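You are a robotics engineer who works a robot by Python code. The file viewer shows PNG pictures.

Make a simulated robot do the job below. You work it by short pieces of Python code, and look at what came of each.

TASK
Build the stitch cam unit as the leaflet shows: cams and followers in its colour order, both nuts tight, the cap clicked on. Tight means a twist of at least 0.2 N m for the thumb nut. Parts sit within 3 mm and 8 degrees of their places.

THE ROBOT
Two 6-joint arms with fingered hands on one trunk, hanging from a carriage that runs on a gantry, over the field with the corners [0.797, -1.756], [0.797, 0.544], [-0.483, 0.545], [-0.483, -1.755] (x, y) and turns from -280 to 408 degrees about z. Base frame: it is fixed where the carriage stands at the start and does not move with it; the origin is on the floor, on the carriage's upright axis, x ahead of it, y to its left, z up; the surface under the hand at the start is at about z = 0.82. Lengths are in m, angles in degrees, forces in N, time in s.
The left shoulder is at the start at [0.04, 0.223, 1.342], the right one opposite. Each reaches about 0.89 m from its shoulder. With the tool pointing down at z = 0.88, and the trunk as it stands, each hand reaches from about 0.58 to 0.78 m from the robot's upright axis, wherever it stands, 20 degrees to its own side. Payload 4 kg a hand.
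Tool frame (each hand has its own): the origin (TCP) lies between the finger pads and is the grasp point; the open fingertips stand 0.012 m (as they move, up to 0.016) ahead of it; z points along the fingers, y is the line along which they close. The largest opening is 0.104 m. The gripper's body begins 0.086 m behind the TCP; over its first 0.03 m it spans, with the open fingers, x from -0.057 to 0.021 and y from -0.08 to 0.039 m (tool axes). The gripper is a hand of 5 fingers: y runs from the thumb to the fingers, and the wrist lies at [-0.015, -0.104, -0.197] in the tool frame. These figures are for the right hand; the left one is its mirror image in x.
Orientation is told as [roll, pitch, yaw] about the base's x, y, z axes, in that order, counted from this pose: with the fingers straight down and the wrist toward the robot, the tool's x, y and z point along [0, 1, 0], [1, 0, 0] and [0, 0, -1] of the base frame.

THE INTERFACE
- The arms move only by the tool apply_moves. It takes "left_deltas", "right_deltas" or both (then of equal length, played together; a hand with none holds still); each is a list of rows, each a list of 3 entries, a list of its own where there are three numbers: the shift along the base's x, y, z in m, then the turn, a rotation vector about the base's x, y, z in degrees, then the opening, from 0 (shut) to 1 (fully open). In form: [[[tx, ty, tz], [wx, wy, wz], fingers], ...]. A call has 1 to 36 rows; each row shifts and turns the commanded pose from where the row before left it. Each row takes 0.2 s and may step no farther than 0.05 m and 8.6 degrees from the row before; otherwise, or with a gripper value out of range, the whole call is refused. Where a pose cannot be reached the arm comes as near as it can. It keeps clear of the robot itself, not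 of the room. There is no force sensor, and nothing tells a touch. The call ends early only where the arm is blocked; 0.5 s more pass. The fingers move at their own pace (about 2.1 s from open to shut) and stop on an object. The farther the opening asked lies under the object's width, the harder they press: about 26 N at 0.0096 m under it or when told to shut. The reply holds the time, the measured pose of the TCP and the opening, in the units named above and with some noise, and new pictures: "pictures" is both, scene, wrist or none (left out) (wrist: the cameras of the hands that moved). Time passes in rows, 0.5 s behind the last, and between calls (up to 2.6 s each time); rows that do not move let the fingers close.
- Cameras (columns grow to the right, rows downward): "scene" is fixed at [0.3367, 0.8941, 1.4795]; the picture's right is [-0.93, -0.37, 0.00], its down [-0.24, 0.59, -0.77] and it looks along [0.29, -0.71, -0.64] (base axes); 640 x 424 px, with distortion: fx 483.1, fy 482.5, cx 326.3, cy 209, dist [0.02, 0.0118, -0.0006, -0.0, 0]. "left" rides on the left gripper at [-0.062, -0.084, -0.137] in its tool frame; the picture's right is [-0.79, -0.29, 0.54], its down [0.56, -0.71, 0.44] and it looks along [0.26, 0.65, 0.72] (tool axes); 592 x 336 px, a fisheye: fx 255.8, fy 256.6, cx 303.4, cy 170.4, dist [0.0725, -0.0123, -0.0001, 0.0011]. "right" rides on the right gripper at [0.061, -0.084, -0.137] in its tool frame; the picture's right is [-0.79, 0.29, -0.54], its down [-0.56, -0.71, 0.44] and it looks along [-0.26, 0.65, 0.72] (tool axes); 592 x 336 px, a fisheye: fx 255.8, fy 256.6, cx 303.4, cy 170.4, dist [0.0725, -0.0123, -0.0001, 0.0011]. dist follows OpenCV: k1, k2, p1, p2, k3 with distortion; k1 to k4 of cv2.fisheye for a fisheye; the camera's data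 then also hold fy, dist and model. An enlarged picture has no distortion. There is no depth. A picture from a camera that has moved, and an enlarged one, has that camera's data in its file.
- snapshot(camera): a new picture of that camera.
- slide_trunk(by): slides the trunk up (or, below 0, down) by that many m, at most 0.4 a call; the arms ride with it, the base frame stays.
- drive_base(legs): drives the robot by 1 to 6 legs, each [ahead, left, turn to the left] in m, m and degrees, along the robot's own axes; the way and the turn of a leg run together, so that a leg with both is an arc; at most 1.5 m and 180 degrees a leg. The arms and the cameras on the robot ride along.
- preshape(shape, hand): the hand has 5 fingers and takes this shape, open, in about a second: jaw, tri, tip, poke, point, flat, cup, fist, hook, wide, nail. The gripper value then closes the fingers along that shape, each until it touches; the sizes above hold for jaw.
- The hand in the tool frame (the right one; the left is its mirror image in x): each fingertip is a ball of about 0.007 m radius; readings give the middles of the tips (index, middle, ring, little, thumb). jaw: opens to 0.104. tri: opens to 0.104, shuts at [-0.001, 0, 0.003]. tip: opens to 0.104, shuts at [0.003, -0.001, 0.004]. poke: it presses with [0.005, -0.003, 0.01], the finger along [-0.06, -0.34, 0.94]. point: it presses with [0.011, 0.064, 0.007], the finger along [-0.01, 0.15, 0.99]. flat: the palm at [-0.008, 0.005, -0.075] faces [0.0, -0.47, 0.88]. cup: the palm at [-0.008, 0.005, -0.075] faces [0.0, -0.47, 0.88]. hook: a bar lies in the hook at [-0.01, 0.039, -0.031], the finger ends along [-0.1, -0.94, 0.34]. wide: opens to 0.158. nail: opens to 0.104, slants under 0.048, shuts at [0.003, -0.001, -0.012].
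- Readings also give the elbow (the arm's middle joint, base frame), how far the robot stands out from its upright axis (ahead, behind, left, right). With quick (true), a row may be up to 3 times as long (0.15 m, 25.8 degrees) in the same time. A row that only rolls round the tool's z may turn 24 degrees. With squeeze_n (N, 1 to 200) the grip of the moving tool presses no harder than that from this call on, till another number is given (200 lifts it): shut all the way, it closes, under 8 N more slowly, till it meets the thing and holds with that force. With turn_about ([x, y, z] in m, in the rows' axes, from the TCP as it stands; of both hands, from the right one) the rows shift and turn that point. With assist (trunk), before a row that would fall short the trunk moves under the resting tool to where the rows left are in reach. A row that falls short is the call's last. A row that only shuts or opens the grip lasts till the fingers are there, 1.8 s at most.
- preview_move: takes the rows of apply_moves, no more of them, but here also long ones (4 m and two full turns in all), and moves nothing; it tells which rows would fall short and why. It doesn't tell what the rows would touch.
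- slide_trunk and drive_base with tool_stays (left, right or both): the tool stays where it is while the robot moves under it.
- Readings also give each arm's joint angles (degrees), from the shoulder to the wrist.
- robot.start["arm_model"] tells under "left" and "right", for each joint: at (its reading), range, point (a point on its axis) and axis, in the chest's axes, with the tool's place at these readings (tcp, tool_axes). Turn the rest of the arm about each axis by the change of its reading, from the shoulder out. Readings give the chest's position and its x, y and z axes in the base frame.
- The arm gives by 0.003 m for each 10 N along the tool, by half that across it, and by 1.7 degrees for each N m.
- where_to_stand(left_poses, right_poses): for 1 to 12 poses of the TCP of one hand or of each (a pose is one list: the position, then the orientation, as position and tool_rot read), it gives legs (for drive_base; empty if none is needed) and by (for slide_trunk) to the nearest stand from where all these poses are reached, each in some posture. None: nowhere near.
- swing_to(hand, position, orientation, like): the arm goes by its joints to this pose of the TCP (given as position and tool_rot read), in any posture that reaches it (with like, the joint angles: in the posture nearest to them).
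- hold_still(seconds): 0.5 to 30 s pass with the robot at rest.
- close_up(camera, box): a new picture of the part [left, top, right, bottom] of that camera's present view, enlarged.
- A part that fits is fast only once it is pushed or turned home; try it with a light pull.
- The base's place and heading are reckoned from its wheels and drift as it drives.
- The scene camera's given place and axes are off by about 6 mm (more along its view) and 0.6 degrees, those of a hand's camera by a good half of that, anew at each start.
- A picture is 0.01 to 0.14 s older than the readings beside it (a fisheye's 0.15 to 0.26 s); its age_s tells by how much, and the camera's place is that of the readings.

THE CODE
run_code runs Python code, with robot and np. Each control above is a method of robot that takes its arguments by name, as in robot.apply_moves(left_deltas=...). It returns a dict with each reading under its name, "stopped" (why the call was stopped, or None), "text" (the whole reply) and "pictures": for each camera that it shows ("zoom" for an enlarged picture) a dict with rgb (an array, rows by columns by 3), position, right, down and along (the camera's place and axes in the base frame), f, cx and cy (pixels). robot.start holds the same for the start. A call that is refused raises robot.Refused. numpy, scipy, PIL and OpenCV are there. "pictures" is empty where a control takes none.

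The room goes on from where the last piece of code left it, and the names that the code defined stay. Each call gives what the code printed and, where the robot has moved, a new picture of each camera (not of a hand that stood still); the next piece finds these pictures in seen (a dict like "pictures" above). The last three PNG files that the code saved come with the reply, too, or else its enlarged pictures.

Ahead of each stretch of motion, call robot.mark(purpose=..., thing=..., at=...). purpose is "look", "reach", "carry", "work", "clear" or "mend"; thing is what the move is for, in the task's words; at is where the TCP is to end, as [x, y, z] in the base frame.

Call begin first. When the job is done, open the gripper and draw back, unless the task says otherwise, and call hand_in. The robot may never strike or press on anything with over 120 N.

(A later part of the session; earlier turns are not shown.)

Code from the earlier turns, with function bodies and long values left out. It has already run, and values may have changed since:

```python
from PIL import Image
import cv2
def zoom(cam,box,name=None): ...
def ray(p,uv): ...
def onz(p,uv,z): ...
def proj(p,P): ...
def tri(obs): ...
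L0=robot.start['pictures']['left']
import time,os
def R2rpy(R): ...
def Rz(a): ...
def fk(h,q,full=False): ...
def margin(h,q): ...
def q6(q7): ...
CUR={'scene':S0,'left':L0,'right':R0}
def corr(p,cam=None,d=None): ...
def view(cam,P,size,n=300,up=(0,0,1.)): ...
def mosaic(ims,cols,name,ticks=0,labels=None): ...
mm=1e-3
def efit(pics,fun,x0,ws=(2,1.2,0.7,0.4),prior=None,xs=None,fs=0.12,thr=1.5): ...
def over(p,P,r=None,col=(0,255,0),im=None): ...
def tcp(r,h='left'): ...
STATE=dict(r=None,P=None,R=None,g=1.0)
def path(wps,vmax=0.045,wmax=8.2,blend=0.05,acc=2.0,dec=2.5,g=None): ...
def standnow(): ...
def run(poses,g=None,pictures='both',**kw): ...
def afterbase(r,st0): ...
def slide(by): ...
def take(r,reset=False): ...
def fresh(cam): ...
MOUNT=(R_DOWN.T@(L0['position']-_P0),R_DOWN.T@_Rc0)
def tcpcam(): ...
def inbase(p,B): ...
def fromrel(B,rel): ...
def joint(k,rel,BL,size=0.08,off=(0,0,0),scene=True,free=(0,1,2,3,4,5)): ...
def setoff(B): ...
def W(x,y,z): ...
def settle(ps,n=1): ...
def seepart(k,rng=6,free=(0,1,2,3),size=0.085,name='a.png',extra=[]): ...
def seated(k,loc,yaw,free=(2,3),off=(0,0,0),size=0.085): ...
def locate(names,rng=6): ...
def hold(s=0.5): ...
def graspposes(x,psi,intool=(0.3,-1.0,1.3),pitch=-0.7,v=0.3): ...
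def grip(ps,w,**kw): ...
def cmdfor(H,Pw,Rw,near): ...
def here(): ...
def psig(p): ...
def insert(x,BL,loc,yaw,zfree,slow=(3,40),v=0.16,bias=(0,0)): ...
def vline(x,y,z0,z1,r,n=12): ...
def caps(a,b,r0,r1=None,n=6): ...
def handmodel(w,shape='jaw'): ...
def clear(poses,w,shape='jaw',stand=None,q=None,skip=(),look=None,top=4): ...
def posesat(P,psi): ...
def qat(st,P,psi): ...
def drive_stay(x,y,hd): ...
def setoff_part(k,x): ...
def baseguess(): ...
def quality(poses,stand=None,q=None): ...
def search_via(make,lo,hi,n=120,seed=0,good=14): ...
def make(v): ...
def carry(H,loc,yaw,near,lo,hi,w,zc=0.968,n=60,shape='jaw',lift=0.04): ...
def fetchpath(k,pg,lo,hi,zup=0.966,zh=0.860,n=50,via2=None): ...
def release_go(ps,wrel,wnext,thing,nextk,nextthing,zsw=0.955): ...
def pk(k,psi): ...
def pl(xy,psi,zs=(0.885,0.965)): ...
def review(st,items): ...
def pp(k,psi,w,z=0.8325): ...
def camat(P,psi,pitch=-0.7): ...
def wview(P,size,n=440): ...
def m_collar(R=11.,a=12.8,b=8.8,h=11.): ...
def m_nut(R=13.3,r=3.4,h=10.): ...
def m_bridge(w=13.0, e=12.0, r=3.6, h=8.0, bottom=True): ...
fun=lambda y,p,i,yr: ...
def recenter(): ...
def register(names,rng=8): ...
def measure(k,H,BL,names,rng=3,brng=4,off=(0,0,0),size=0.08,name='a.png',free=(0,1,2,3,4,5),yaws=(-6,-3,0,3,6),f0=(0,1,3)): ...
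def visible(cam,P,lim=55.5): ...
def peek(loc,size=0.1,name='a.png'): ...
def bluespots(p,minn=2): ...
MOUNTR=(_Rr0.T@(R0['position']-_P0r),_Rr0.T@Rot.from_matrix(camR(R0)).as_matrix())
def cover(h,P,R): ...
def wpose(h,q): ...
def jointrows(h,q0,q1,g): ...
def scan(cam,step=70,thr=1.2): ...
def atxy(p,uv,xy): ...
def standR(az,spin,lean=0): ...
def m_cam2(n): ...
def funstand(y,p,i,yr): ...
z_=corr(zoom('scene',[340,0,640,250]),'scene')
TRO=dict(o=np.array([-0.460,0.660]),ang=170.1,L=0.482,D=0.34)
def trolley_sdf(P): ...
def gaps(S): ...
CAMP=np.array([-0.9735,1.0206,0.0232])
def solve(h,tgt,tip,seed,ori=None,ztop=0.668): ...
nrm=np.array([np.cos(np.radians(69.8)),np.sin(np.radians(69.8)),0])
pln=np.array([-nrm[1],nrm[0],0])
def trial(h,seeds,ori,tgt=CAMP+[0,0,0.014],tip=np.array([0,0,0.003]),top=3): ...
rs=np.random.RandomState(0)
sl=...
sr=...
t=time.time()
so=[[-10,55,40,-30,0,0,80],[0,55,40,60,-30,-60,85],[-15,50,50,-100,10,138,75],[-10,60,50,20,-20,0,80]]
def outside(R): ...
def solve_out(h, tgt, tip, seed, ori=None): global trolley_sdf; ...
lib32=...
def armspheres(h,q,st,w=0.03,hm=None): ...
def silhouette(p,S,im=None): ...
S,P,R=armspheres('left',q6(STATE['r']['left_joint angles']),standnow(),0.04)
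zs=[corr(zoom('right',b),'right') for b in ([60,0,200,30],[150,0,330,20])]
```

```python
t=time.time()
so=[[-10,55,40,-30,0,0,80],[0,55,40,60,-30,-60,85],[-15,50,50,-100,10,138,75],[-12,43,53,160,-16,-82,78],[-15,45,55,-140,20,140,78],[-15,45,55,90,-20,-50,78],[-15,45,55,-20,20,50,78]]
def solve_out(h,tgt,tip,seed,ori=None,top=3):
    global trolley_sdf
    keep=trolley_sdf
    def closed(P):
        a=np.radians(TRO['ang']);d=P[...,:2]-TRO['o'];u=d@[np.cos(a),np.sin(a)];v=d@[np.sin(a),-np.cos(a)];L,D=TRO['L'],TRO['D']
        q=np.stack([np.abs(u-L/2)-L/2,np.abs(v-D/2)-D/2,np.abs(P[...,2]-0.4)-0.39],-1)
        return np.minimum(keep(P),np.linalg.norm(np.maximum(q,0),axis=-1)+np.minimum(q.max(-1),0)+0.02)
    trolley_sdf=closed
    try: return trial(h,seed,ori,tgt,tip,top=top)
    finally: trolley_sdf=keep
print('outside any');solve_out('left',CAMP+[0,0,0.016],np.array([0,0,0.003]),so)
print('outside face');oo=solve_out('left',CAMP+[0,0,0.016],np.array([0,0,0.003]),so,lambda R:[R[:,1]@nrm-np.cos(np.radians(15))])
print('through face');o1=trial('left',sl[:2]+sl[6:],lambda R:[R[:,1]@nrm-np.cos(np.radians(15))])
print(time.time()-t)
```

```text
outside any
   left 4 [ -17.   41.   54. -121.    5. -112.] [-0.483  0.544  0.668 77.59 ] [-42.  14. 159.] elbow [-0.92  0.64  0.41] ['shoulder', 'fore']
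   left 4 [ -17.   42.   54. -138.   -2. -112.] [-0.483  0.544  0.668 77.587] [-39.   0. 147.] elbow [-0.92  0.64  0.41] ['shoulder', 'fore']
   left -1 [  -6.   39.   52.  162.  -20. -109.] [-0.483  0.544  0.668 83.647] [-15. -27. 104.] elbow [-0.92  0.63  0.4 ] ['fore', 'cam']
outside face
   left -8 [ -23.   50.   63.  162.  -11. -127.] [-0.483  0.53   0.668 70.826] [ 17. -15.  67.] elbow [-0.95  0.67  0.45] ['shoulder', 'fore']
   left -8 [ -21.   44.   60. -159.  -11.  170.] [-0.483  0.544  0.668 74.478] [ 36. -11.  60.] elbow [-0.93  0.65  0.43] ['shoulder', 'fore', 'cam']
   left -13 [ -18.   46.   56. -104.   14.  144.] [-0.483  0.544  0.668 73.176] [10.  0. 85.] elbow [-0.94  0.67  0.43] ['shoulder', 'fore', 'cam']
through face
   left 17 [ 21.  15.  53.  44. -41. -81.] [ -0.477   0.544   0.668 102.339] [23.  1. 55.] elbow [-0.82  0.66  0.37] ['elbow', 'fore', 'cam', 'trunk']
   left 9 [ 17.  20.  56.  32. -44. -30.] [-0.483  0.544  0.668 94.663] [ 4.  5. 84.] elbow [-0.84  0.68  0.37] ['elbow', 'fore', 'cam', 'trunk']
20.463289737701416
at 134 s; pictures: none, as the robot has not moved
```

```python
def flatmodel():
    M=handmodel(0.1);M['fingers']=np.vstack([caps((x0,0.035,-0.075),(x1,y,z),0.01,0.007,7) for x0,x1,y,z in ((-0.011,-0.013,0.103,-0.021),(0.01,0.01,0.106,-0.019),(0.03,0.033,0.102,-0.022),(0.05,0.058,0.085,-0.035))])
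    M['thumb']=caps((0,-0.048,-0.095),(-0.042,0.02,-0.05),0.016,0.009,7);return M
_hm=handmodel;FM=flatmodel();handmodel=lambda w,shape='jaw':FM
t=time.time();so2=[[-17,41,54,-121,5,-112,78],[-6,39,52,162,-20,-109,83],[-10,45,50,90,-20,-50,80],[-10,45,50,0,-20,20,80],[-10,45,50,-90,20,130,80]]
try:
    for nm,tg in (('behind top',CAMP+nrm*0.014+[0,0,0.02]),('on hub, toppled away',CAMP+nrm*0.027+[0,0,-0.005]),('on it, toppled toward',CAMP-nrm*0.03+[0,0,-0.005])):
        print(nm);solve_out('left',tg,np.array([0.01,0.106,-0.019]),so2,None,top=2)
finally: handmodel=_hm
print(time.time()-t)
```

```text
behind top
   left 37 [-15.  46.  52. -89.  25.  95.] [-0.483  0.513  0.668 78.466] [19. 11. 59.] elbow [-0.94  0.61  0.43] ['shoulder', 'fore', 'trunk']
   left 35 [ -9.  44.  54. 162. -30.  95.] [-0.483  0.531  0.668 84.34 ] [108.  54.  29.] elbow [-0.94  0.61  0.42] ['shoulder', 'fore', 'trunk']
on hub, toppled away
   left 17 [ -15.   43.   53. -101.   18.   95.] [-0.483  0.535  0.668 78.807] [29. 15. 56.] elbow [-0.93  0.63  0.42] ['shoulder', 'fore', 'trunk']
   left 5 [ -16.   42.   55.  -74.   36. -170.] [-0.483  0.544  0.668 78.087] [-43.  33. 130.] elbow [-0.93  0.63  0.41] ['shoulder', 'fore']
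on it, toppled toward
   left 50 [-10.  43.  44. -85.  28.  70.] [-0.483  0.508  0.668 81.432] [24. 15. 49.] elbow [-0.93  0.6   0.41] ['shoulder', 'fore', 'cam', 'trunk']
   left 48 [ -5.  40.  35. -72.  49. 125.] [-0.483  0.515  0.668 83.396] [-28.  13.  94.] elbow [-0.92  0.61  0.4 ] ['shoulder', 'fore', 'cam', 'trunk']
11.264857053756714
at 134 s; pictures: none, as the robot has not moved
```

```python
def pointmodel():
    M=handmodel(0.02,'tri');M['fingers']=np.vstack([caps((-0.011,0.035,-0.075),(-0.011,0.055,-0.035),0.01),caps((-0.011,0.055,-0.035),(-0.011,0.063,0.0),0.009,0.007)]+[caps((x0,0.03,-0.045),(x0,-0.005,-0.056),0.01) for x0 in (0.01,0.03,0.048)])
    M['thumb']=caps((0,-0.04,-0.095),(-0.018,0.0,-0.03),0.016,0.009);return M
PM=pointmodel();JM=handmodel(0.104);t=time.time()
so2=[[-15,46,52,-89,25,95,78],[-10,45,50,90,-20,-50,80],[-10,45,50,20,-20,0,80]]
for nm0,M,tip in (('point',PM,[-0.011,0.063,0.0]),('jaw',JM,[0.0,0.0585,0.0035])):
    handmodel=lambda w,shape='jaw':M
    try:
        for nm,tg in (('behind top',CAMP+nrm*0.013+[0,0,0.02]),('on top',CAMP+[0,0,0.03]),('on it, toppled toward',CAMP-nrm*0.03+[0,0,-0.005])):
            print(nm0,nm);solve_out('left',tg,np.array(tip),so2,None,top=2)
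    finally: handmodel=_hm
print(time.time()-t)
```

```text
point behind top
   left 21 [-15.  43.  52. -81.  27. 159.] [-0.483  0.531  0.668 78.997] [-23.  10. 114.] elbow [-0.93  0.62  0.42] ['shoulder', 'fore', 'cam', 'trunk']
   left 19 [ -13.   43.   55.  162.  -22. -170.] [-0.483  0.539  0.668 81.474] [ 44. -10.  48.] elbow [-0.93  0.62  0.42] ['shoulder', 'fore', 'trunk']
point on top
   left 33 [-15.  45.  51. -77.  30. 158.] [-0.483  0.518  0.668 78.691] [-25.  12. 113.] elbow [-0.94  0.62  0.42] ['shoulder', 'fore', 'cam', 'trunk']
   left 32 [ -16.   45.   53.  -78.   33. -170.] [-0.483  0.518  0.668 78.465] [-37.  27. 133.] elbow [-0.94  0.62  0.43] ['shoulder', 'fore', 'trunk']
point on it, toppled toward
   left 34 [-11.  41.  45. -77.  32. 150.] [-0.483  0.523  0.668 80.945] [-23.  13. 113.] elbow [-0.92  0.61  0.41] ['shoulder', 'fore', 'cam', 'trunk']
   left 34 [-10.  42.  45. 162. -34. 150.] [-0.483  0.525  0.668 81.564] [67. 12. 28.] elbow [-0.93  0.62  0.41] ['shoulder', 'fore', 'trunk']
jaw behind top
   left 18 [-15.  43.  53. -79.  26. 156.] [-0.483  0.534  0.668 78.831] [-23.   9. 112.] elbow [-0.93  0.63  0.42] ['shoulder', 'fore', 'cam', 'trunk']
   left 12 [-14.  42.  54. 156. -25. -72.] [-0.483  0.542  0.668 79.693] [-38. -11. 116.] elbow [-0.93  0.63  0.41] ['shoulder', 'fore', 'cam', 'trunk']
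jaw on top
   left 30 [-15.  45.  52. -74.  30. 154.] [-0.483  0.52   0.668 78.528] [-25.  10. 111.] elbow [-0.94  0.62  0.43] ['shoulder', 'fore', 'cam', 'trunk']
   left 25 [-15.  44.  53. 156. -28. -69.] [-0.483  0.527  0.668 78.859] [-39. -10. 114.] elbow [-0.94  0.62  0.42] ['shoulder', 'fore', 'cam', 'trunk']
jaw on it, toppled toward
   left 31 [-12.  42.  45. -76.  33. 148.] [-0.483  0.523  0.668 79.882] [-24.  13. 111.] elbow [-0.93  0.62  0.41] ['shoulder', 'fore', 'trunk']
   left 21 [-17.  45.  56. 130. -26. -55.] [-0.483  0.53   0.668 78.462] [-27.  -4. 104.] elbow [-0.94  0.62  0.43] ['shoulder', 'fore', 'trunk']
26.270747900009155
at 134 s; pictures: none, as the robot has not moved
```

```python
cA=camat([0.5305,-0.005,0.9388],-179.7)
for nm,uv in dict(cutting_a=(286,84),cutting_b=(247,112),drawers_a=(272,44),drawers_b=(292,22),trolley_left=(400,24),trolley_near=(432,59),trolley_right=(479,36)).items(): print(nm,np.round(onz(cA,uv,0.02),2))
cB=camat([0.724,0.343,0.9747],-156.3,0)
for nm,uv in dict(cutting_a=(328,42),cutting_b=(240,74),red_a=(228,68),red_b=(192,92)).items(): print(nm,np.round(onz(cB,uv,0.02),2))
ims=[zoom('right',b)['rgb'] for b in ([180,300,420,336],[360,280,560,336])]
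mosaic(ims,2,'a.png')
```

```text
cutting_a [-1.23 -0.19  0.02]
cutting_b [-1.29 -0.62  0.02]
drawers_a [-2.13 -0.13  0.02]
drawers_b [-2.28  0.19  0.02]
trolley_left [-0.96  0.76  0.02]
trolley_near [-0.48  0.66  0.02]
trolley_right [-0.41  0.99  0.02]
cutting_a [-1.15 -0.14  0.02]
cutting_b [-1.42 -1.24  0.02]
red_a [-1.74 -1.55  0.02]
red_b [-1.76 -2.33  0.02]
at 134 s; pictures: a.png
```

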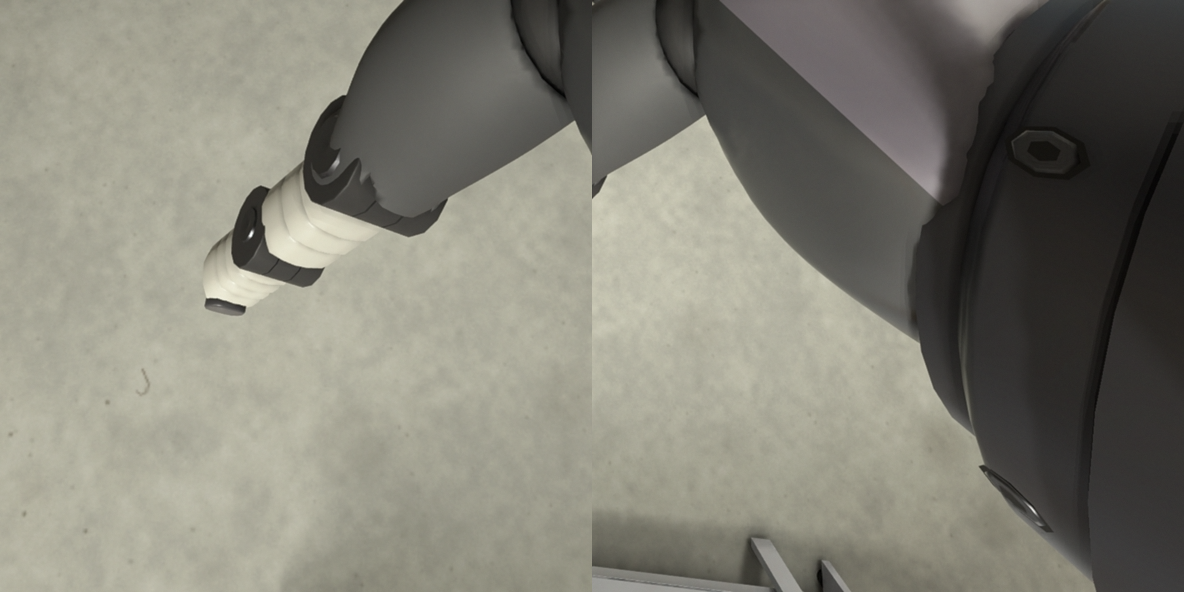

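```python
st=standnow();relP=np.array([0.42,0.44,-0.46]);Pw=Rz(st[3])@relP+st[:3];print(Pw)
ps=path([([*STATE['P'][:2],0.99],STATE['psi'],0.6,here()),(Pw,st[3]-25)],blend=0.02)
q=clear(ps,0.05);print(quality(ps))
stg=np.array([-0.483,0.12,0.668,97.])
S,P,R=armspheres('left',q,stg,0.1);print('left hand',P,'camera',P+R@MOUNT[0],{k:round(g*1e3) for k,g in gaps(S).items()})
S,P,R=armspheres('right',q6(STATE['r']['right_joint angles']),stg,0.1);print('right hand',P,'lowest',min((v[:,2]-v[:,3]).min() for v in S.values()),{k:round(g*1e3) for k,g in gaps(S).items()})
S,P,R=armspheres('right',q6(STATE['r']['right_joint angles']),np.array([-0.483,0.53,0.668,78]),0.1);print('right hand at the site',P,min(gaps({k:v for k,v in S.items() if k!='trunk'}).values()),'max x',max((v[:,0]+v[:,3]).max() for v in S.values()))
print(STATE['r']['stands out'])
```

```text
[0.5818 0.1961 0.9994]
rows 11 margin 22@0 dq 11 err 0.0000 q [-15.  51. 108.  57. -51. -14.] | thumb-shaft 26@0, fingers-shaft 29@0, thumb-stud1 37@3, fingers-pin1 52@0
(np.float64(22.499494672125838), np.float64(11.197655755251333))
left hand [-0.9709  0.4832  0.208 ] camera [-0.9378  0.3846  0.3455] {'upper': 519, 'shoulder': 466, 'elbow': 600, 'fore': 365, 'wrist': 307, 'barrel': 264, 'cam': 319, 'palm': 207, 'thumb': 280, 'fingers': 173, 'trunk': 425}
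right hand [-0.1695  0.4057  0.2736] lowest 0.23107676993312448 {'upper': 452, 'shoulder': 414, 'elbow': 538, 'fore': 383, 'wrist': 338, 'barrel': 330, 'cam': 365, 'palm': 300, 'thumb': 359, 'fingers': 293, 'trunk': 425}
right hand at the site [-0.0936  0.6981  0.2736] 0.098794329155352 max x 0.1443700120781603
[0.564, 0.094, 0.401, 0.633]
at 134 s; pictures: none, as the robot has not moved
```

```python
robot.mark(purpose='mend',thing='blue cam',at=[-0.973,1.02,0.04])
r=run(ps,0.9,pictures='none')
def legto(st0,x,y,hd):
    d=Rz(-st0[3])@np.array([x-st0[0],y-st0[1],0]);th=np.radians(hd-st0[3])
    if abs(th)>1e-3:
        a,b=np.sin(th)/th,(1-np.cos(th))/th;d[:2]=np.linalg.solve([[a,-b],[b,a]],d[:2])
    return [float(d[0]),float(d[1]),float(hd-st0[3])]
def tour(pts):
    st0=standnow();cur=st0.copy();legs=[]
    for x,y,hd in pts: legs.append(legto(cur,x,y,hd));cur=np.array([x,y,cur[2],hd])
    r=robot.drive_base(legs=legs);print(r['text'].split('clock')[0]);afterbase(r,st0);return r
r=tour([(-0.25,-0.1,standnow()[3]),(-0.25,-0.1,97),(-0.47,0.12,97)])
r=hold()
ims=[]
for cam in ('left','right'):
    fresh(cam);ims.append(cv2.resize(robot.snapshot(camera=cam)['pictures'][cam]['rgb'],None,fx=1.7,fy=1.7,interpolation=cv2.INTER_CUBIC))
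mosaic(ims,1,'a.png')
```

```text
t 137.0 stopped None pos [0.5818, 0.1944, 1.0] rot [-0.2, 0.3, -85.3] w 0.0946 q [-14.3, 50.5, 0.0, 108.2, 57.1, -51.8, -14.3] base [-0.0095, 0.3376, -60.2] chest z 1.4594
  tips [[-0.0102, 0.0527, 0.004], [0.01, 0.0528, 0.0035], [0.0316, 0.0548, -0.0002], [0.054, 0.0513, -0.0162], [-0.0001, -0.0551, 0.0032]]
  err mm [-0.  -1.7  0.6] deg [ 0.28  0.22 -0.1 ]

ride vs reading mm [-2.7 -2.6 -2.2]
t 148.3 stopped None pos [-0.9727, 0.4585, 1.0016] rot [-0.3, 0.2, 73.6] w 0.0947 q [-14.3, 50.5, 0.0, 108.2, 57.1, -51.9, -14.2] base [-0.4771, 0.1055, 98.8] chest z 1.4594
  tips [[-0.0102, 0.0527, 0.004], [0.01, 0.0528, 0.0035], [0.0316, 0.0548, -0.0002], [0.054, 0.0513, -0.0162], [-0.0001, -0.0551, 0.0032]]
t 148.8 stopped None pos [-0.9729, 0.4588, 1.0016] rot [-0.2, 0.2, 73.6] w 0.0947 q [-14.3, 50.5, 0.0, 108.2, 57.1, -51.9, -14.2] base [-0.4774, 0.1058, 98.8] chest z 1.4594
  tips [[-0.0102, 0.0527, 0.004], [0.01, 0.0528, 0.0035], [0.0316, 0.0548, -0.0002], [0.054, 0.0513, -0.0162], [-0.0001, -0.0551, 0.0032]]
  err mm [2.5 2.9 2.2]
at 149 s; pictures: scene, right, left, a.png
```

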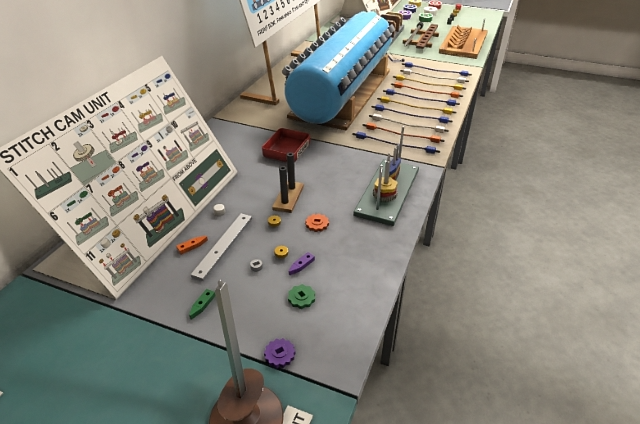

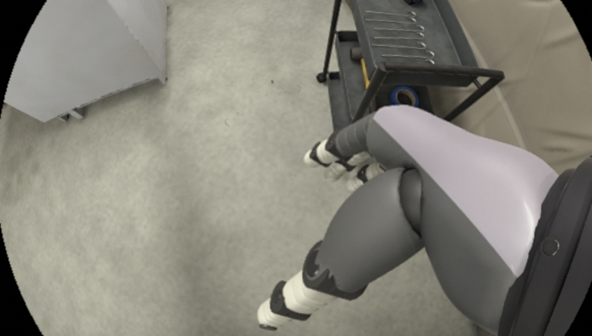

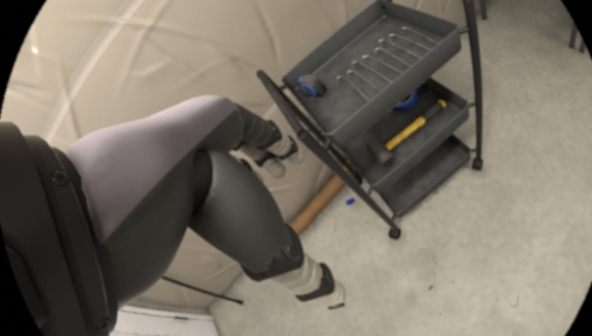

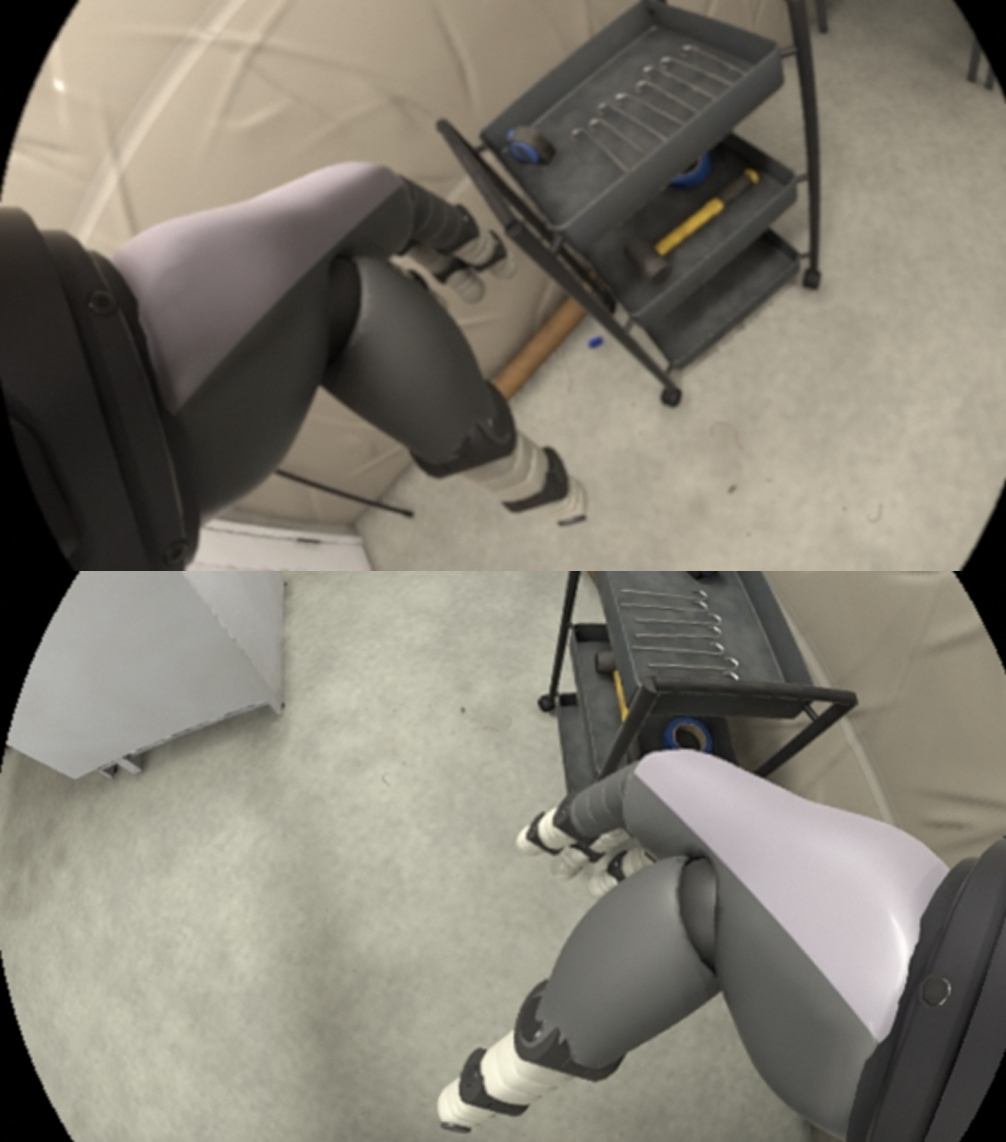

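```python
STATE['P']=(tcp(STATE['r'])[0]+tcpcam()[0])/2;STATE['off']=np.zeros(3);STATE['dyaw']=0
pr=corr(CUR['right'],'right');print('bench foot',onz(pr,(166,81),0.0),onz(pr,(168,5),0.0),onz(pr,(75,118),0.0))
HI={'L':view('left',[-0.75,0.85,0.35],1.0,900),'R':view('right',[-0.72,0.8,0.4],0.95,900),'cam':view('left',CAMP,0.12,400)}
zb=corr(zoom('right',[0,0,200,140]),'right')
mosaic([HI['L']],1,'a.png',ticks=50);mosaic([HI['R']],1,'b.png',ticks=50);mosaic([HI['cam'],zb],2,'c.png',ticks=50)
S,P,R=armspheres('left',q6(STATE['r']['left_joint angles']),standnow(),0.1);print('elbow',S['elbow'][1],'min x',min((v[:,0]-v[:,3]).min() for v in S.values()))
```

```text
bench foot [-1.2084 -0.1576  0.    ] [-1.9495 -0.152   0.    ] [-1.1855 -0.8814 -0.    ]
elbow [-0.9617  0.0488  1.2398  0.056 ] min x -1.0610927651259952
at 149 s; pictures: a.png, b.png, c.png
```

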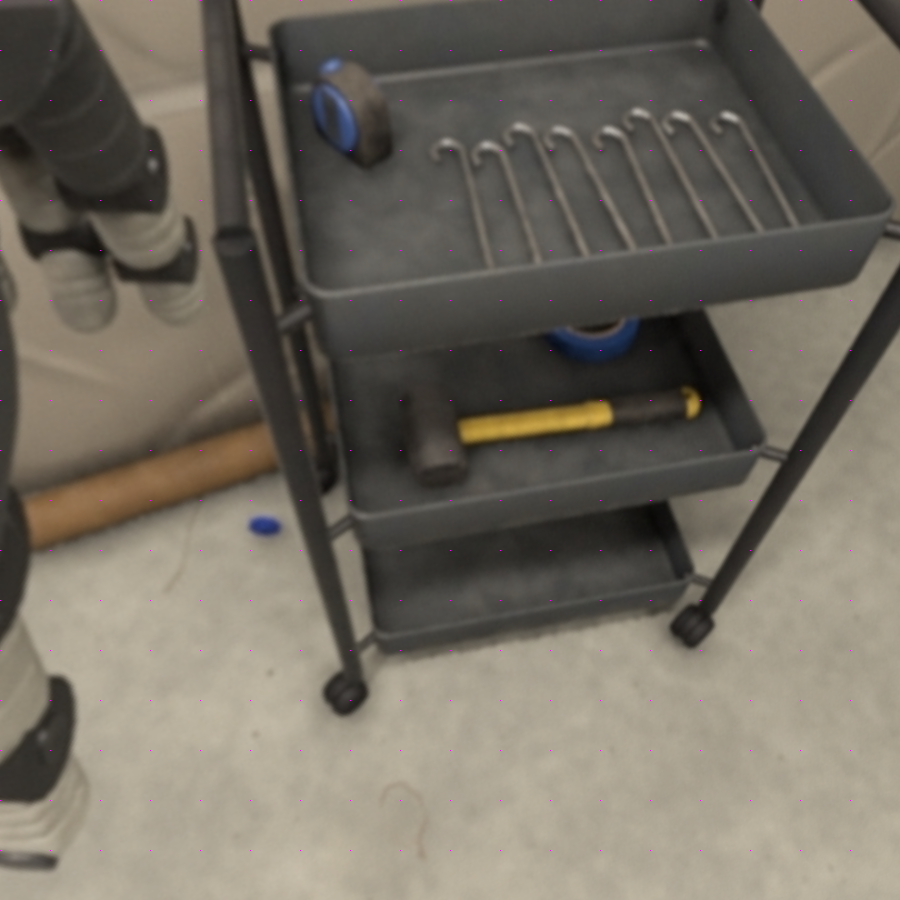

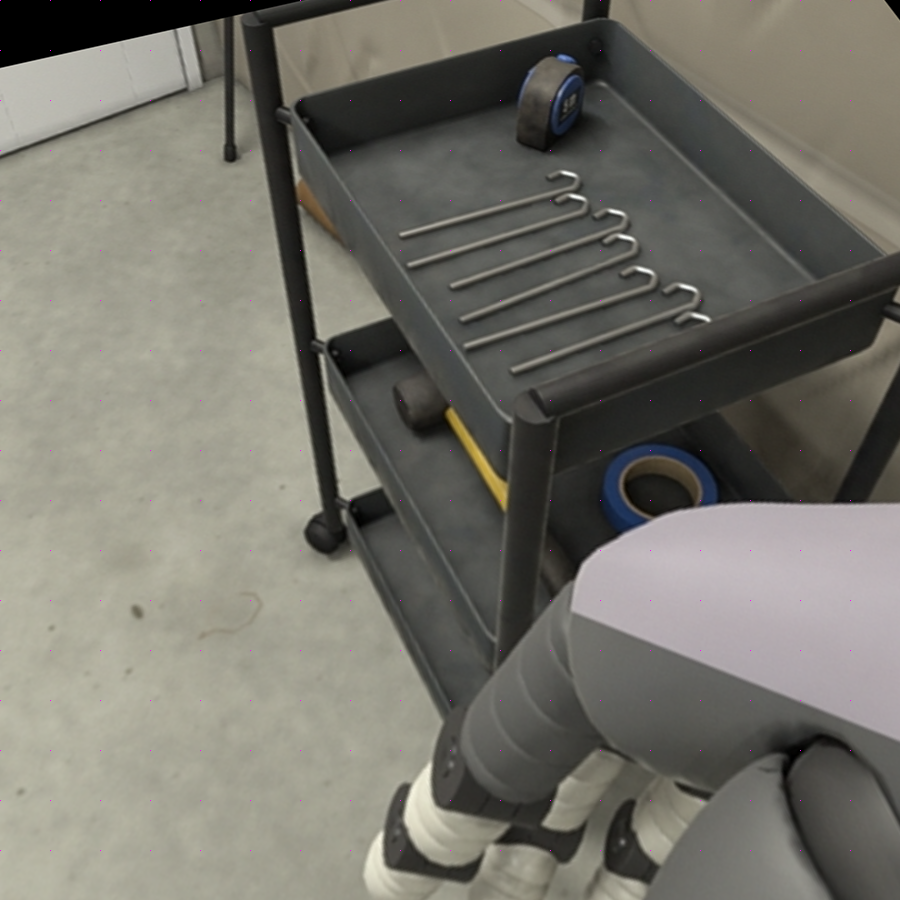

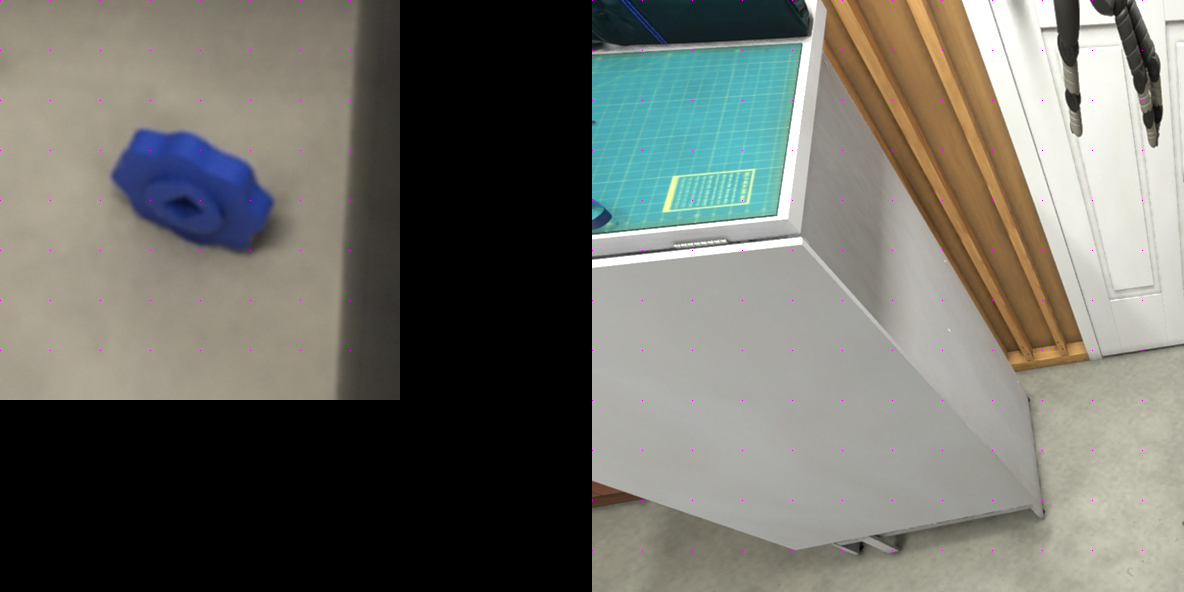

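```python
r=slide(-0.4);print(r['trunk travel left (down, up)'])
r=slide(max(-0.4,r['trunk travel left (down, up)'][0]));print(r['trunk travel left (down, up)'],r['stands out'])
r=hold()
LO={'L':view('left',[-0.85,0.85,0.25],0.75,900),'cam':view('left',CAMP,0.14,400)}
fresh('right');pr2=corr(CUR['right'],'right')
LO['R']=view('right',[-0.8,0.8,0.15],0.8,900)
mosaic([LO['L']],1,'a.png',ticks=50);mosaic([LO['R']],1,'b.png',ticks=50);mosaic([LO['cam']],1,'c.png',ticks=50)
```

```text
ride vs reading mm [-1.8  1.9  0.3]
t 154.4 stopped None pos [-0.9723, 0.4568, 0.6008] rot [-0.3, 0.5, 73.6] w 0.0947 q [-14.3, 50.6, 0.0, 108.3, 57.1, -51.8, -14.1] base [-0.4775, 0.1059, 98.8] chest z 1.0597
  tips [[-0.0102, 0.0527, 0.004], [0.01, 0.0528, 0.0035], [0.0316, 0.0548, -0.0002], [0.054, 0.0513, -0.0162], [-0.0001, -0.0551, 0.0032]]
[-0.393, 0.407]
ride vs reading mm [-0.3  0.4 -0.7]
t 159.7 stopped None pos [-0.9737, 0.4594, 0.209] rot [-0.3, 0.3, 73.6] w 0.0947 q [-14.3, 50.6, 0.0, 108.3, 57.1, -51.8, -14.1] base [-0.4775, 0.1059, 98.8] chest z 0.6669
  tips [[-0.0102, 0.0527, 0.004], [0.01, 0.0528, 0.0035], [0.0316, 0.0548, -0.0002], [0.054, 0.0513, -0.0162], [-0.0001, -0.0551, 0.0032]]
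[0.0, 0.8] [0.501, 0.094, 0.565, 0.633]
t 160.2 stopped None pos [-0.9737, 0.459, 0.2087] rot [-0.3, 0.3, 73.6] w 0.0947 q [-14.3, 50.5, 0.0, 108.3, 57.1, -51.8, -14.1] base [-0.4775, 0.1059, 98.8] chest z 0.6668
  tips [[-0.0102, 0.0527, 0.004], [0.01, 0.0528, 0.0035], [0.0316, 0.0548, -0.0002], [0.054, 0.0513, -0.0162], [-0.0001, -0.0551, 0.0032]]
  err mm [ 0.3 -0.8  0.4]
at 160 s; pictures: scene, right, left, a.png, b.png, c.png
```

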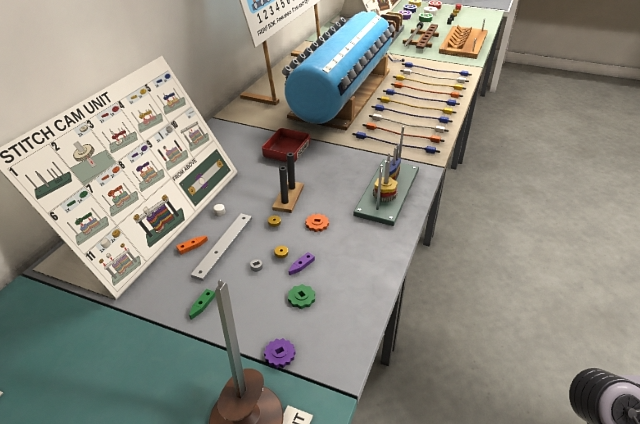

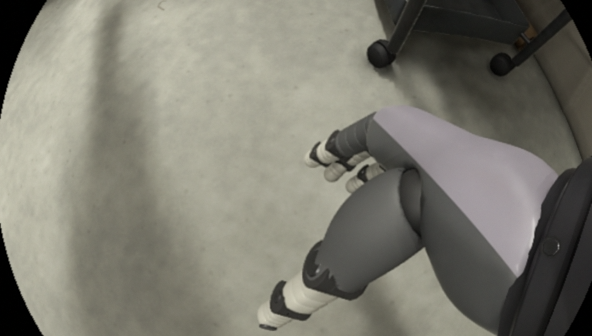

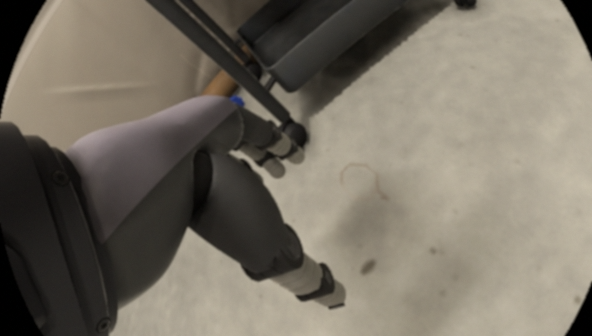

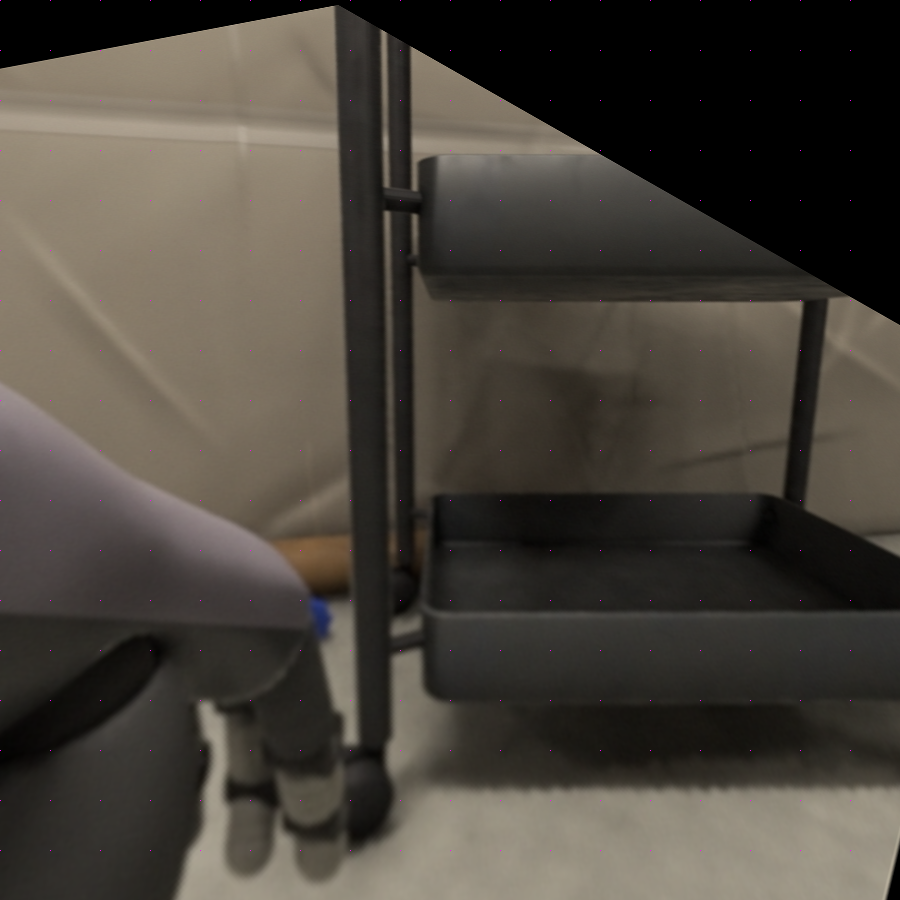

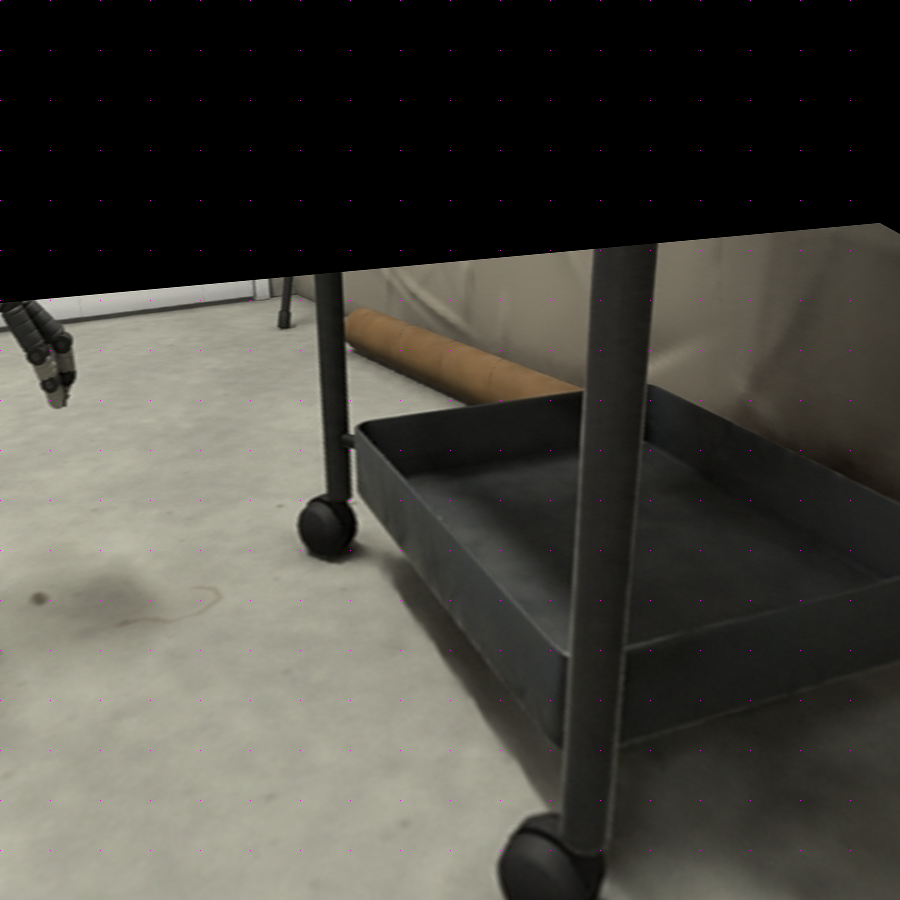

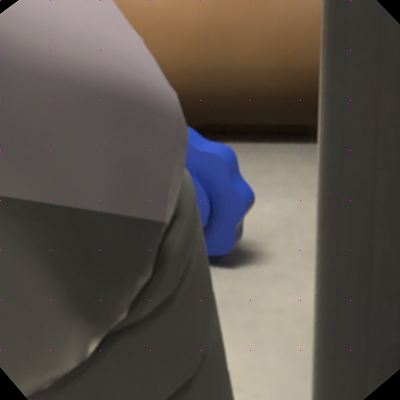

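```python
def vert(obs):
    A=[];b=[]
    for p,uv in obs:
        d=ray(p,uv)[0][:2];n=np.array([-d[1],d[0]])/np.linalg.norm(d);A.append(n);b.append(n@p['position'][:2])
    xy=np.linalg.lstsq(np.array(A),np.array(b),rcond=None)[0];return xy,np.round((np.array(A)@xy-b)/mm,1)
legL=vert([(LO['L'],(361,100)),(LO['L'],(374,700)),(LO['R'],(329,290)),(LO['R'],(338,490)),(HI['L'],(236,260)),(HI['L'],(350,665)),(HI['R'],(262,50)),(HI['R'],(328,490))])
legN=vert([(LO['R'],(625,260)),(LO['R'],(586,800)),(HI['R'],(533,440)),(HI['R'],(516,620)),(HI['L'],(878,330)),(HI['L'],(712,598))])
legF=vert([(LO['L'],(399,60)),(LO['L'],(406,550)),(HI['L'],(264,150)),(HI['L'],(319,440)),(HI['R'],(596,10))])
print(legL,legN,legF)
d=legL[0]-legN[0];print('ang',np.degrees(np.arctan2(d[1],d[0])),np.linalg.norm(d),np.linalg.norm(legF[0]-legL[0]))
print('leg radius',np.linalg.norm(atxy(LO['L'],(340,100),legL[0])-atxy(LO['L'],(383,100),legL[0]))/2)
for nm,obs in dict(mid_top=[(LO['L'],(425,160)),(HI['R'],(329,345)),(HI['L'],(358,513))],bot_top=[(LO['L'],(428,607)),(LO['R'],(358,430)),(HI['L'],(381,636))],top_top=[(HI['R'],(296,104)),(HI['L'],(315,290))]).items(): print(nm,tri(obs)[0])
print('shelf bottoms',atxy(LO['L'],(428,275),legL[0]+[0.025,0.015])[2],atxy(LO['L'],(432,699),legL[0]+[0.025,0.015])[2])
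res=[]
for spin in (22.5,67.5,112.5,157.5):
    P0=onz(HI['cam'],(192,190),0.0232)
    y,info,sd,rr=efit([HI['cam']],funstand,[P0[0]/mm,P0[1]/mm,-110,spin],ws=(3,2,1.3,0.8));res.append((np.nanmean(np.abs(rr[0])<0.4),y))
res.sort(key=lambda t:-t[0]);print(res[0]);y=res[0][1]
mosaic([over(HI['cam'],funstand(y,HI['cam'],0,y)[0]),over(LO['cam'],funstand(y,LO['cam'],0,y)[0])],2,'a.png')
```

```text
(array([-0.9224,  0.748 ]), array([ 1.4,  0.1, -0.5, -1.4, -1.1, -0.5,  1.5,  0.4])) (array([-0.4514,  0.6648]), array([-0.1, -0.5, -0. ,  0.6,  0. , -0. ])) (array([-0.8614,  1.08  ]), array([-2. , -1.8,  6.5, -2.9,  0.1]))
ang 169.9765685418789 0.47824201467960736 0.33754367915581335
leg radius 0.012412274720265909
mid_top [-0.8807  0.7547  0.4498]
bot_top [-0.8802  0.75    0.1555]
top_top [-0.8807  0.7528  0.7422]
shelf bottoms 0.38206438634327916 0.08109715001537648
(np.float64(0.7185929648241206), array([-975.8808, 1023.9052, -110.8826,  140.1135]))
at 160 s; pictures: a.png
```

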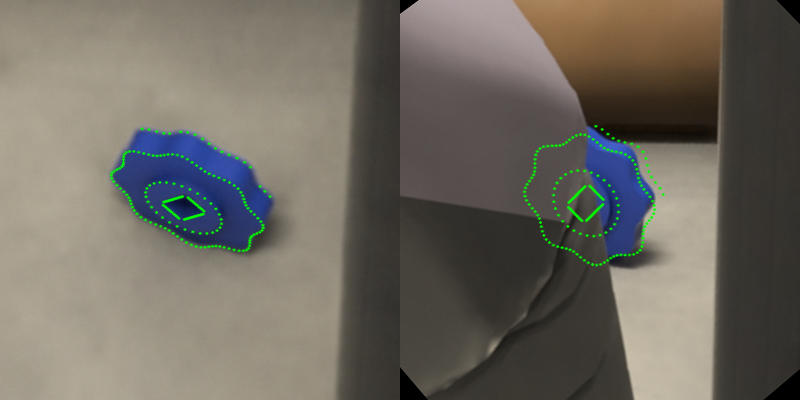

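```python
lib33=r'''
TRO=dict(o=np.array([-0.4514,0.6648]),ang=170.0,L=0.478,D=0.3375)
def trolley_sdf(P):
    a=np.radians(TRO['ang']);d=P[...,:2]-TRO['o'];u=d@[np.cos(a),np.sin(a)];v=d@[np.sin(a),-np.cos(a)];z=P[...,2];L,D=TRO['L'],TRO['D']
    ul=np.minimum(np.abs(u),np.abs(u-L));vl=np.minimum(np.abs(v),np.abs(v-D))
    s=np.hypot(np.hypot(ul,vl),np.maximum(z-0.81,0))-0.0125
    s=np.minimum(s,np.sqrt(np.minimum(np.abs(u-0.012),np.abs(u-L-0.012))**2+vl**2+(z-0.026)**2)-0.028)
    s=np.minimum(s,np.sqrt(ul**2+np.maximum(np.abs(v-D/2)-D/2,0)**2+(z-0.8)**2)-0.013)
    for z0,z1 in ((0.08,0.157),(0.38,0.452),(0.672,0.745)):
        q=np.stack([np.abs(u-L/2)-(L/2-0.028),np.abs(v-D/2)-(D/2-0.003),np.abs(z-(z0+z1)/2)-(z1-z0)/2],-1)
        s=np.minimum(s,np.linalg.norm(np.maximum(q,0),axis=-1)+np.minimum(q.max(-1),0))
    return np.minimum(s,np.hypot(P[...,1]-(1.17+0.038*(P[...,0]+0.47)),z-0.035)-0.04)
'''
exec(lib33)
CAMP=np.array([-0.9755,1.0239,0.0232]);nrm=np.array([np.cos(np.radians(69.3)),np.sin(np.radians(69.3)),0]);pln=np.array([-nrm[1],nrm[0],0])
t=time.time()
so3=[[-15,46,52,-89,25,95,78],[-15,44,53,156,-28,-69,78],[-20,48,60,160,-11,-127,72],[-18,46,56,-104,14,144,73],[-15,45,55,90,-20,-50,78]]
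print('face pinch');solve_out('left',CAMP+[0,0,0.016],np.array([0,0,0.003]),so3,lambda R:[R[:,1]@nrm-np.cos(np.radians(20))])
print('any pinch');solve_out('left',CAMP+[0,0,0.016],np.array([0,0,0.003]),so3[:3],None)
for nm0,M,tip in (('jaw',JM,[0.0,0.0585,0.0035]),('flat',FM,[0.01,0.106,-0.019])):
    handmodel=lambda w,shape='jaw':M
    try:
        for nm,tg in (('back edge',CAMP+nrm*0.009+[0,0,0.028]),('on it, toppled toward',CAMP-nrm*0.03+[0,0,-0.005])):
            print(nm0,nm);solve_out('left',tg,np.array(tip),so3[:2]+so3[4:],None,top=3)
    finally: handmodel=_hm
print(time.time()-t)
```

```text
face pinch
   left 6 [ -17.   48.   55.  161.  -21. -127.] [-0.483  0.531  0.668 73.261] [ 13. -20.  68.] elbow [-0.94  0.67  0.44] ['shoulder', 'elbow', 'fore']
   left -1 [ -16.   46.   56. -112.   14.  155.] [-0.483  0.54   0.668 73.756] [ 9. -1. 89.] elbow [-0.93  0.67  0.43] ['shoulder', 'elbow', 'fore', 'cam']
   left -3 [-13.  39.  54. -89.   8. 122.] [-0.483  0.544  0.668 78.144] [10. -7. 88.] elbow [-0.91  0.64  0.4 ] ['fore', 'cam']
any pinch
   left 9 [  -5.   38.   53.  162.  -17. -110.] [-0.483  0.544  0.668 84.694] [-14. -27. 106.] elbow [-0.91  0.63  0.4 ] ['fore', 'cam']
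   left 8 [ -13.   45.   53.  162.  -22. -112.] [-0.483  0.544  0.668 77.046] [ -4. -24.  88.] elbow [-0.93  0.66  0.42] ['shoulder', 'fore']
   left 6 [-16.  40.  54. -96.   2. 170.] [-0.483  0.544  0.668 77.106] [-14.  -8. 122.] elbow [-0.92  0.64  0.41] ['shoulder', 'fore', 'cam']
jaw back edge
   left 34 [-14.  44.  54. -78.  23. 100.] [-0.483  0.524  0.668 78.982] [10.  0. 71.] elbow [-0.93  0.62  0.42] ['shoulder', 'fore', 'cam', 'trunk']
   left 29 [-15.  43.  54. 157. -24. -69.] [-0.483  0.529  0.668 78.967] [-40. -10. 118.] elbow [-0.93  0.62  0.42] ['shoulder', 'fore', 'cam', 'trunk']
jaw on it, toppled toward
   left 42 [-11.  41.  45. -77.  31. 148.] [-0.483  0.519  0.668 79.981] [-22.  12. 111.] elbow [-0.92  0.62  0.41] ['shoulder', 'fore', 'cam', 'trunk']
   left 31 [-16.  44.  57. 128. -25. -53.] [-0.483  0.526  0.668 78.375] [-27.  -4. 105.] elbow [-0.94  0.62  0.42] ['shoulder', 'fore', 'trunk']
flat back edge
   left 55 [-15.  46.  52. -88.  25.  94.] [-0.483  0.502  0.668 78.376] [20. 10. 59.] elbow [-0.94  0.61  0.43] ['shoulder', 'fore', 'cam', 'trunk']
   left 53 [ -8.  44.  54. 162. -30.  95.] [-0.483  0.52   0.668 84.268] [110.  54.  30.] elbow [-0.94  0.6   0.42] ['shoulder', 'fore', 'trunk']
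flat on it, toppled toward
   left 62 [-10.  43.  45. -87.  26.  68.] [-0.483  0.502  0.668 81.022] [28. 17. 48.] elbow [-0.93  0.6   0.41] ['shoulder', 'fore', 'cam', 'trunk']
   left 41 [-13.  44.  52. 120. -39. -53.] [-0.483  0.52   0.668 79.68 ] [-30.   1.  94.] elbow [-0.94  0.62  0.42] ['shoulder', 'fore', 'cam', 'trunk']
15.476485252380371
at 160 s; pictures: none, as the robot has not moved
```

```python
qr=q6(STATE['r']['right_joint angles']);pts_=np.array([[0.1,0,0.0],[0.13,0,0.13],[0.0,0,-0.08],[0.1,0.22,0],[0.14,0.47,-0.3],[0.3,0.55,-0.45]])
res=[];rs=np.random.RandomState(0);site=np.array([-0.483,0.524,0.667,79])
for i in range(12000):
    q=qr+rs.randn(6)*[15,12,12,35,35,50]*rs.uniform(0.3,1.3)
    if margin('right',q)<8 or abs(q[4])<18 or q[4]>0: continue
    P,R=fk('right',q);p={k:v for k,v in L0.items()};p['position']=P+R@MOUNTR[0];p['right'],p['down'],p['along']=(R@MOUNTR[1]).T
    uv=proj(p,pts_);u=592-uv[:,0];v=uv[:,1];ok=(np.hypot(uv[:,0]-303,v-170)<255)&(v>-40)&(v<370)&((u>330)|(v<88))
    res.append((ok.sum()-np.linalg.norm(q-qr)/80,ok,q,P))
res.sort(key=lambda t:-t[0])
for s_,ok,q,P in res[:5]:
    S,_,_=armspheres('right',q,site,0.1);S.pop('trunk');print(ok.astype(int),np.round(q),np.round(P,2),round(min(gaps(S).values()),3),round(min((v[:,2]-v[:,3]).min() for v in S.values()),2))
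```

```text
[1 0 1 1 1 1] [-41. 104. 121. 156. -73.  54.] [ 0.17 -0.27 -0.25] 0.099 0.33
[1 0 1 1 1 1] [-25.  82. 135. 151. -66.  66.] [ 0.19 -0.17 -0.19] 0.099 0.37
[0 0 1 1 1 1] [-40.  79. 132. 137. -63.  12.] [ 0.12 -0.21 -0.3 ] 0.099 0.28
[0 0 1 1 1 1] [-36.  90. 128. 148. -58. -21.] [ 0.17 -0.24 -0.29] 0.099 0.32
[0 0 1 1 1 1] [-20.  85. 126. 146. -70. -14.] [ 0.21 -0.25 -0.25] 0.099 0.37
at 160 s; pictures: none, as the robot has not moved
```

```python
st=standnow();qr1=np.array([-41,104,121,150,-73,54.])
rows=jointrows('right',qr,qr1,1.0);pv_=robot.preview_move(right_deltas=rows)['text'];print(len(rows),pv_[:200])
if pv_.startswith('every row'):
    robot.mark(purpose='look',thing='trolley',at=[float(a) for a in wpose('right',qr1)[0]])
    r=robot.apply_moves(right_deltas=rows);take(r);r=hold();print(r['right_joint angles'])
    fresh('right');p=corr(CUR['right'],'right');S,_,_=armspheres('left',q6(r['left_joint angles']),standnow(),0.095)
    pz=view('right',standnow()[:3]+[0,0.05,0.02],0.5,700)
    mosaic([silhouette(pz,S)],1,'a.png',ticks=50);Image.fromarray(cv2.resize(silhouette(p,S),None,fx=2,fy=2)).save('b.png')
```

```text
17 every row is in reach
right fingertips at the last pose, as now bent (base frame): [[-0.236, 0.311, 0.345], [-0.221, 0.296, 0.345], [-0.203, 0.284, 0.345], [-0.173, 0.281, 0.346], [-0.21, 0.328, 0.459
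t 164.6 stopped None pos [-0.9726, 0.4599, 0.2075] rot [-0.2, 0.3, 73.6] w 0.0947 q [-14.2, 50.3, 0.0, 108.2, 57.0, -52.0, -14.2] base [-0.4775, 0.1059, 98.8] chest z 0.6671
  tips [[-0.0102, 0.0527, 0.004], [0.01, 0.0528, 0.0035], [0.0316, 0.0548, -0.0002], [0.054, 0.0513, -0.0162], [-0.0001, -0.0551, 0.0032]]
  err mm [ 1.4  0.1 -0.8]
[-39.1, 101.1, 0.0, 121.4, 147.5, -74.7, 56.6]
at 165 s; pictures: scene, right, a.png, b.png
```

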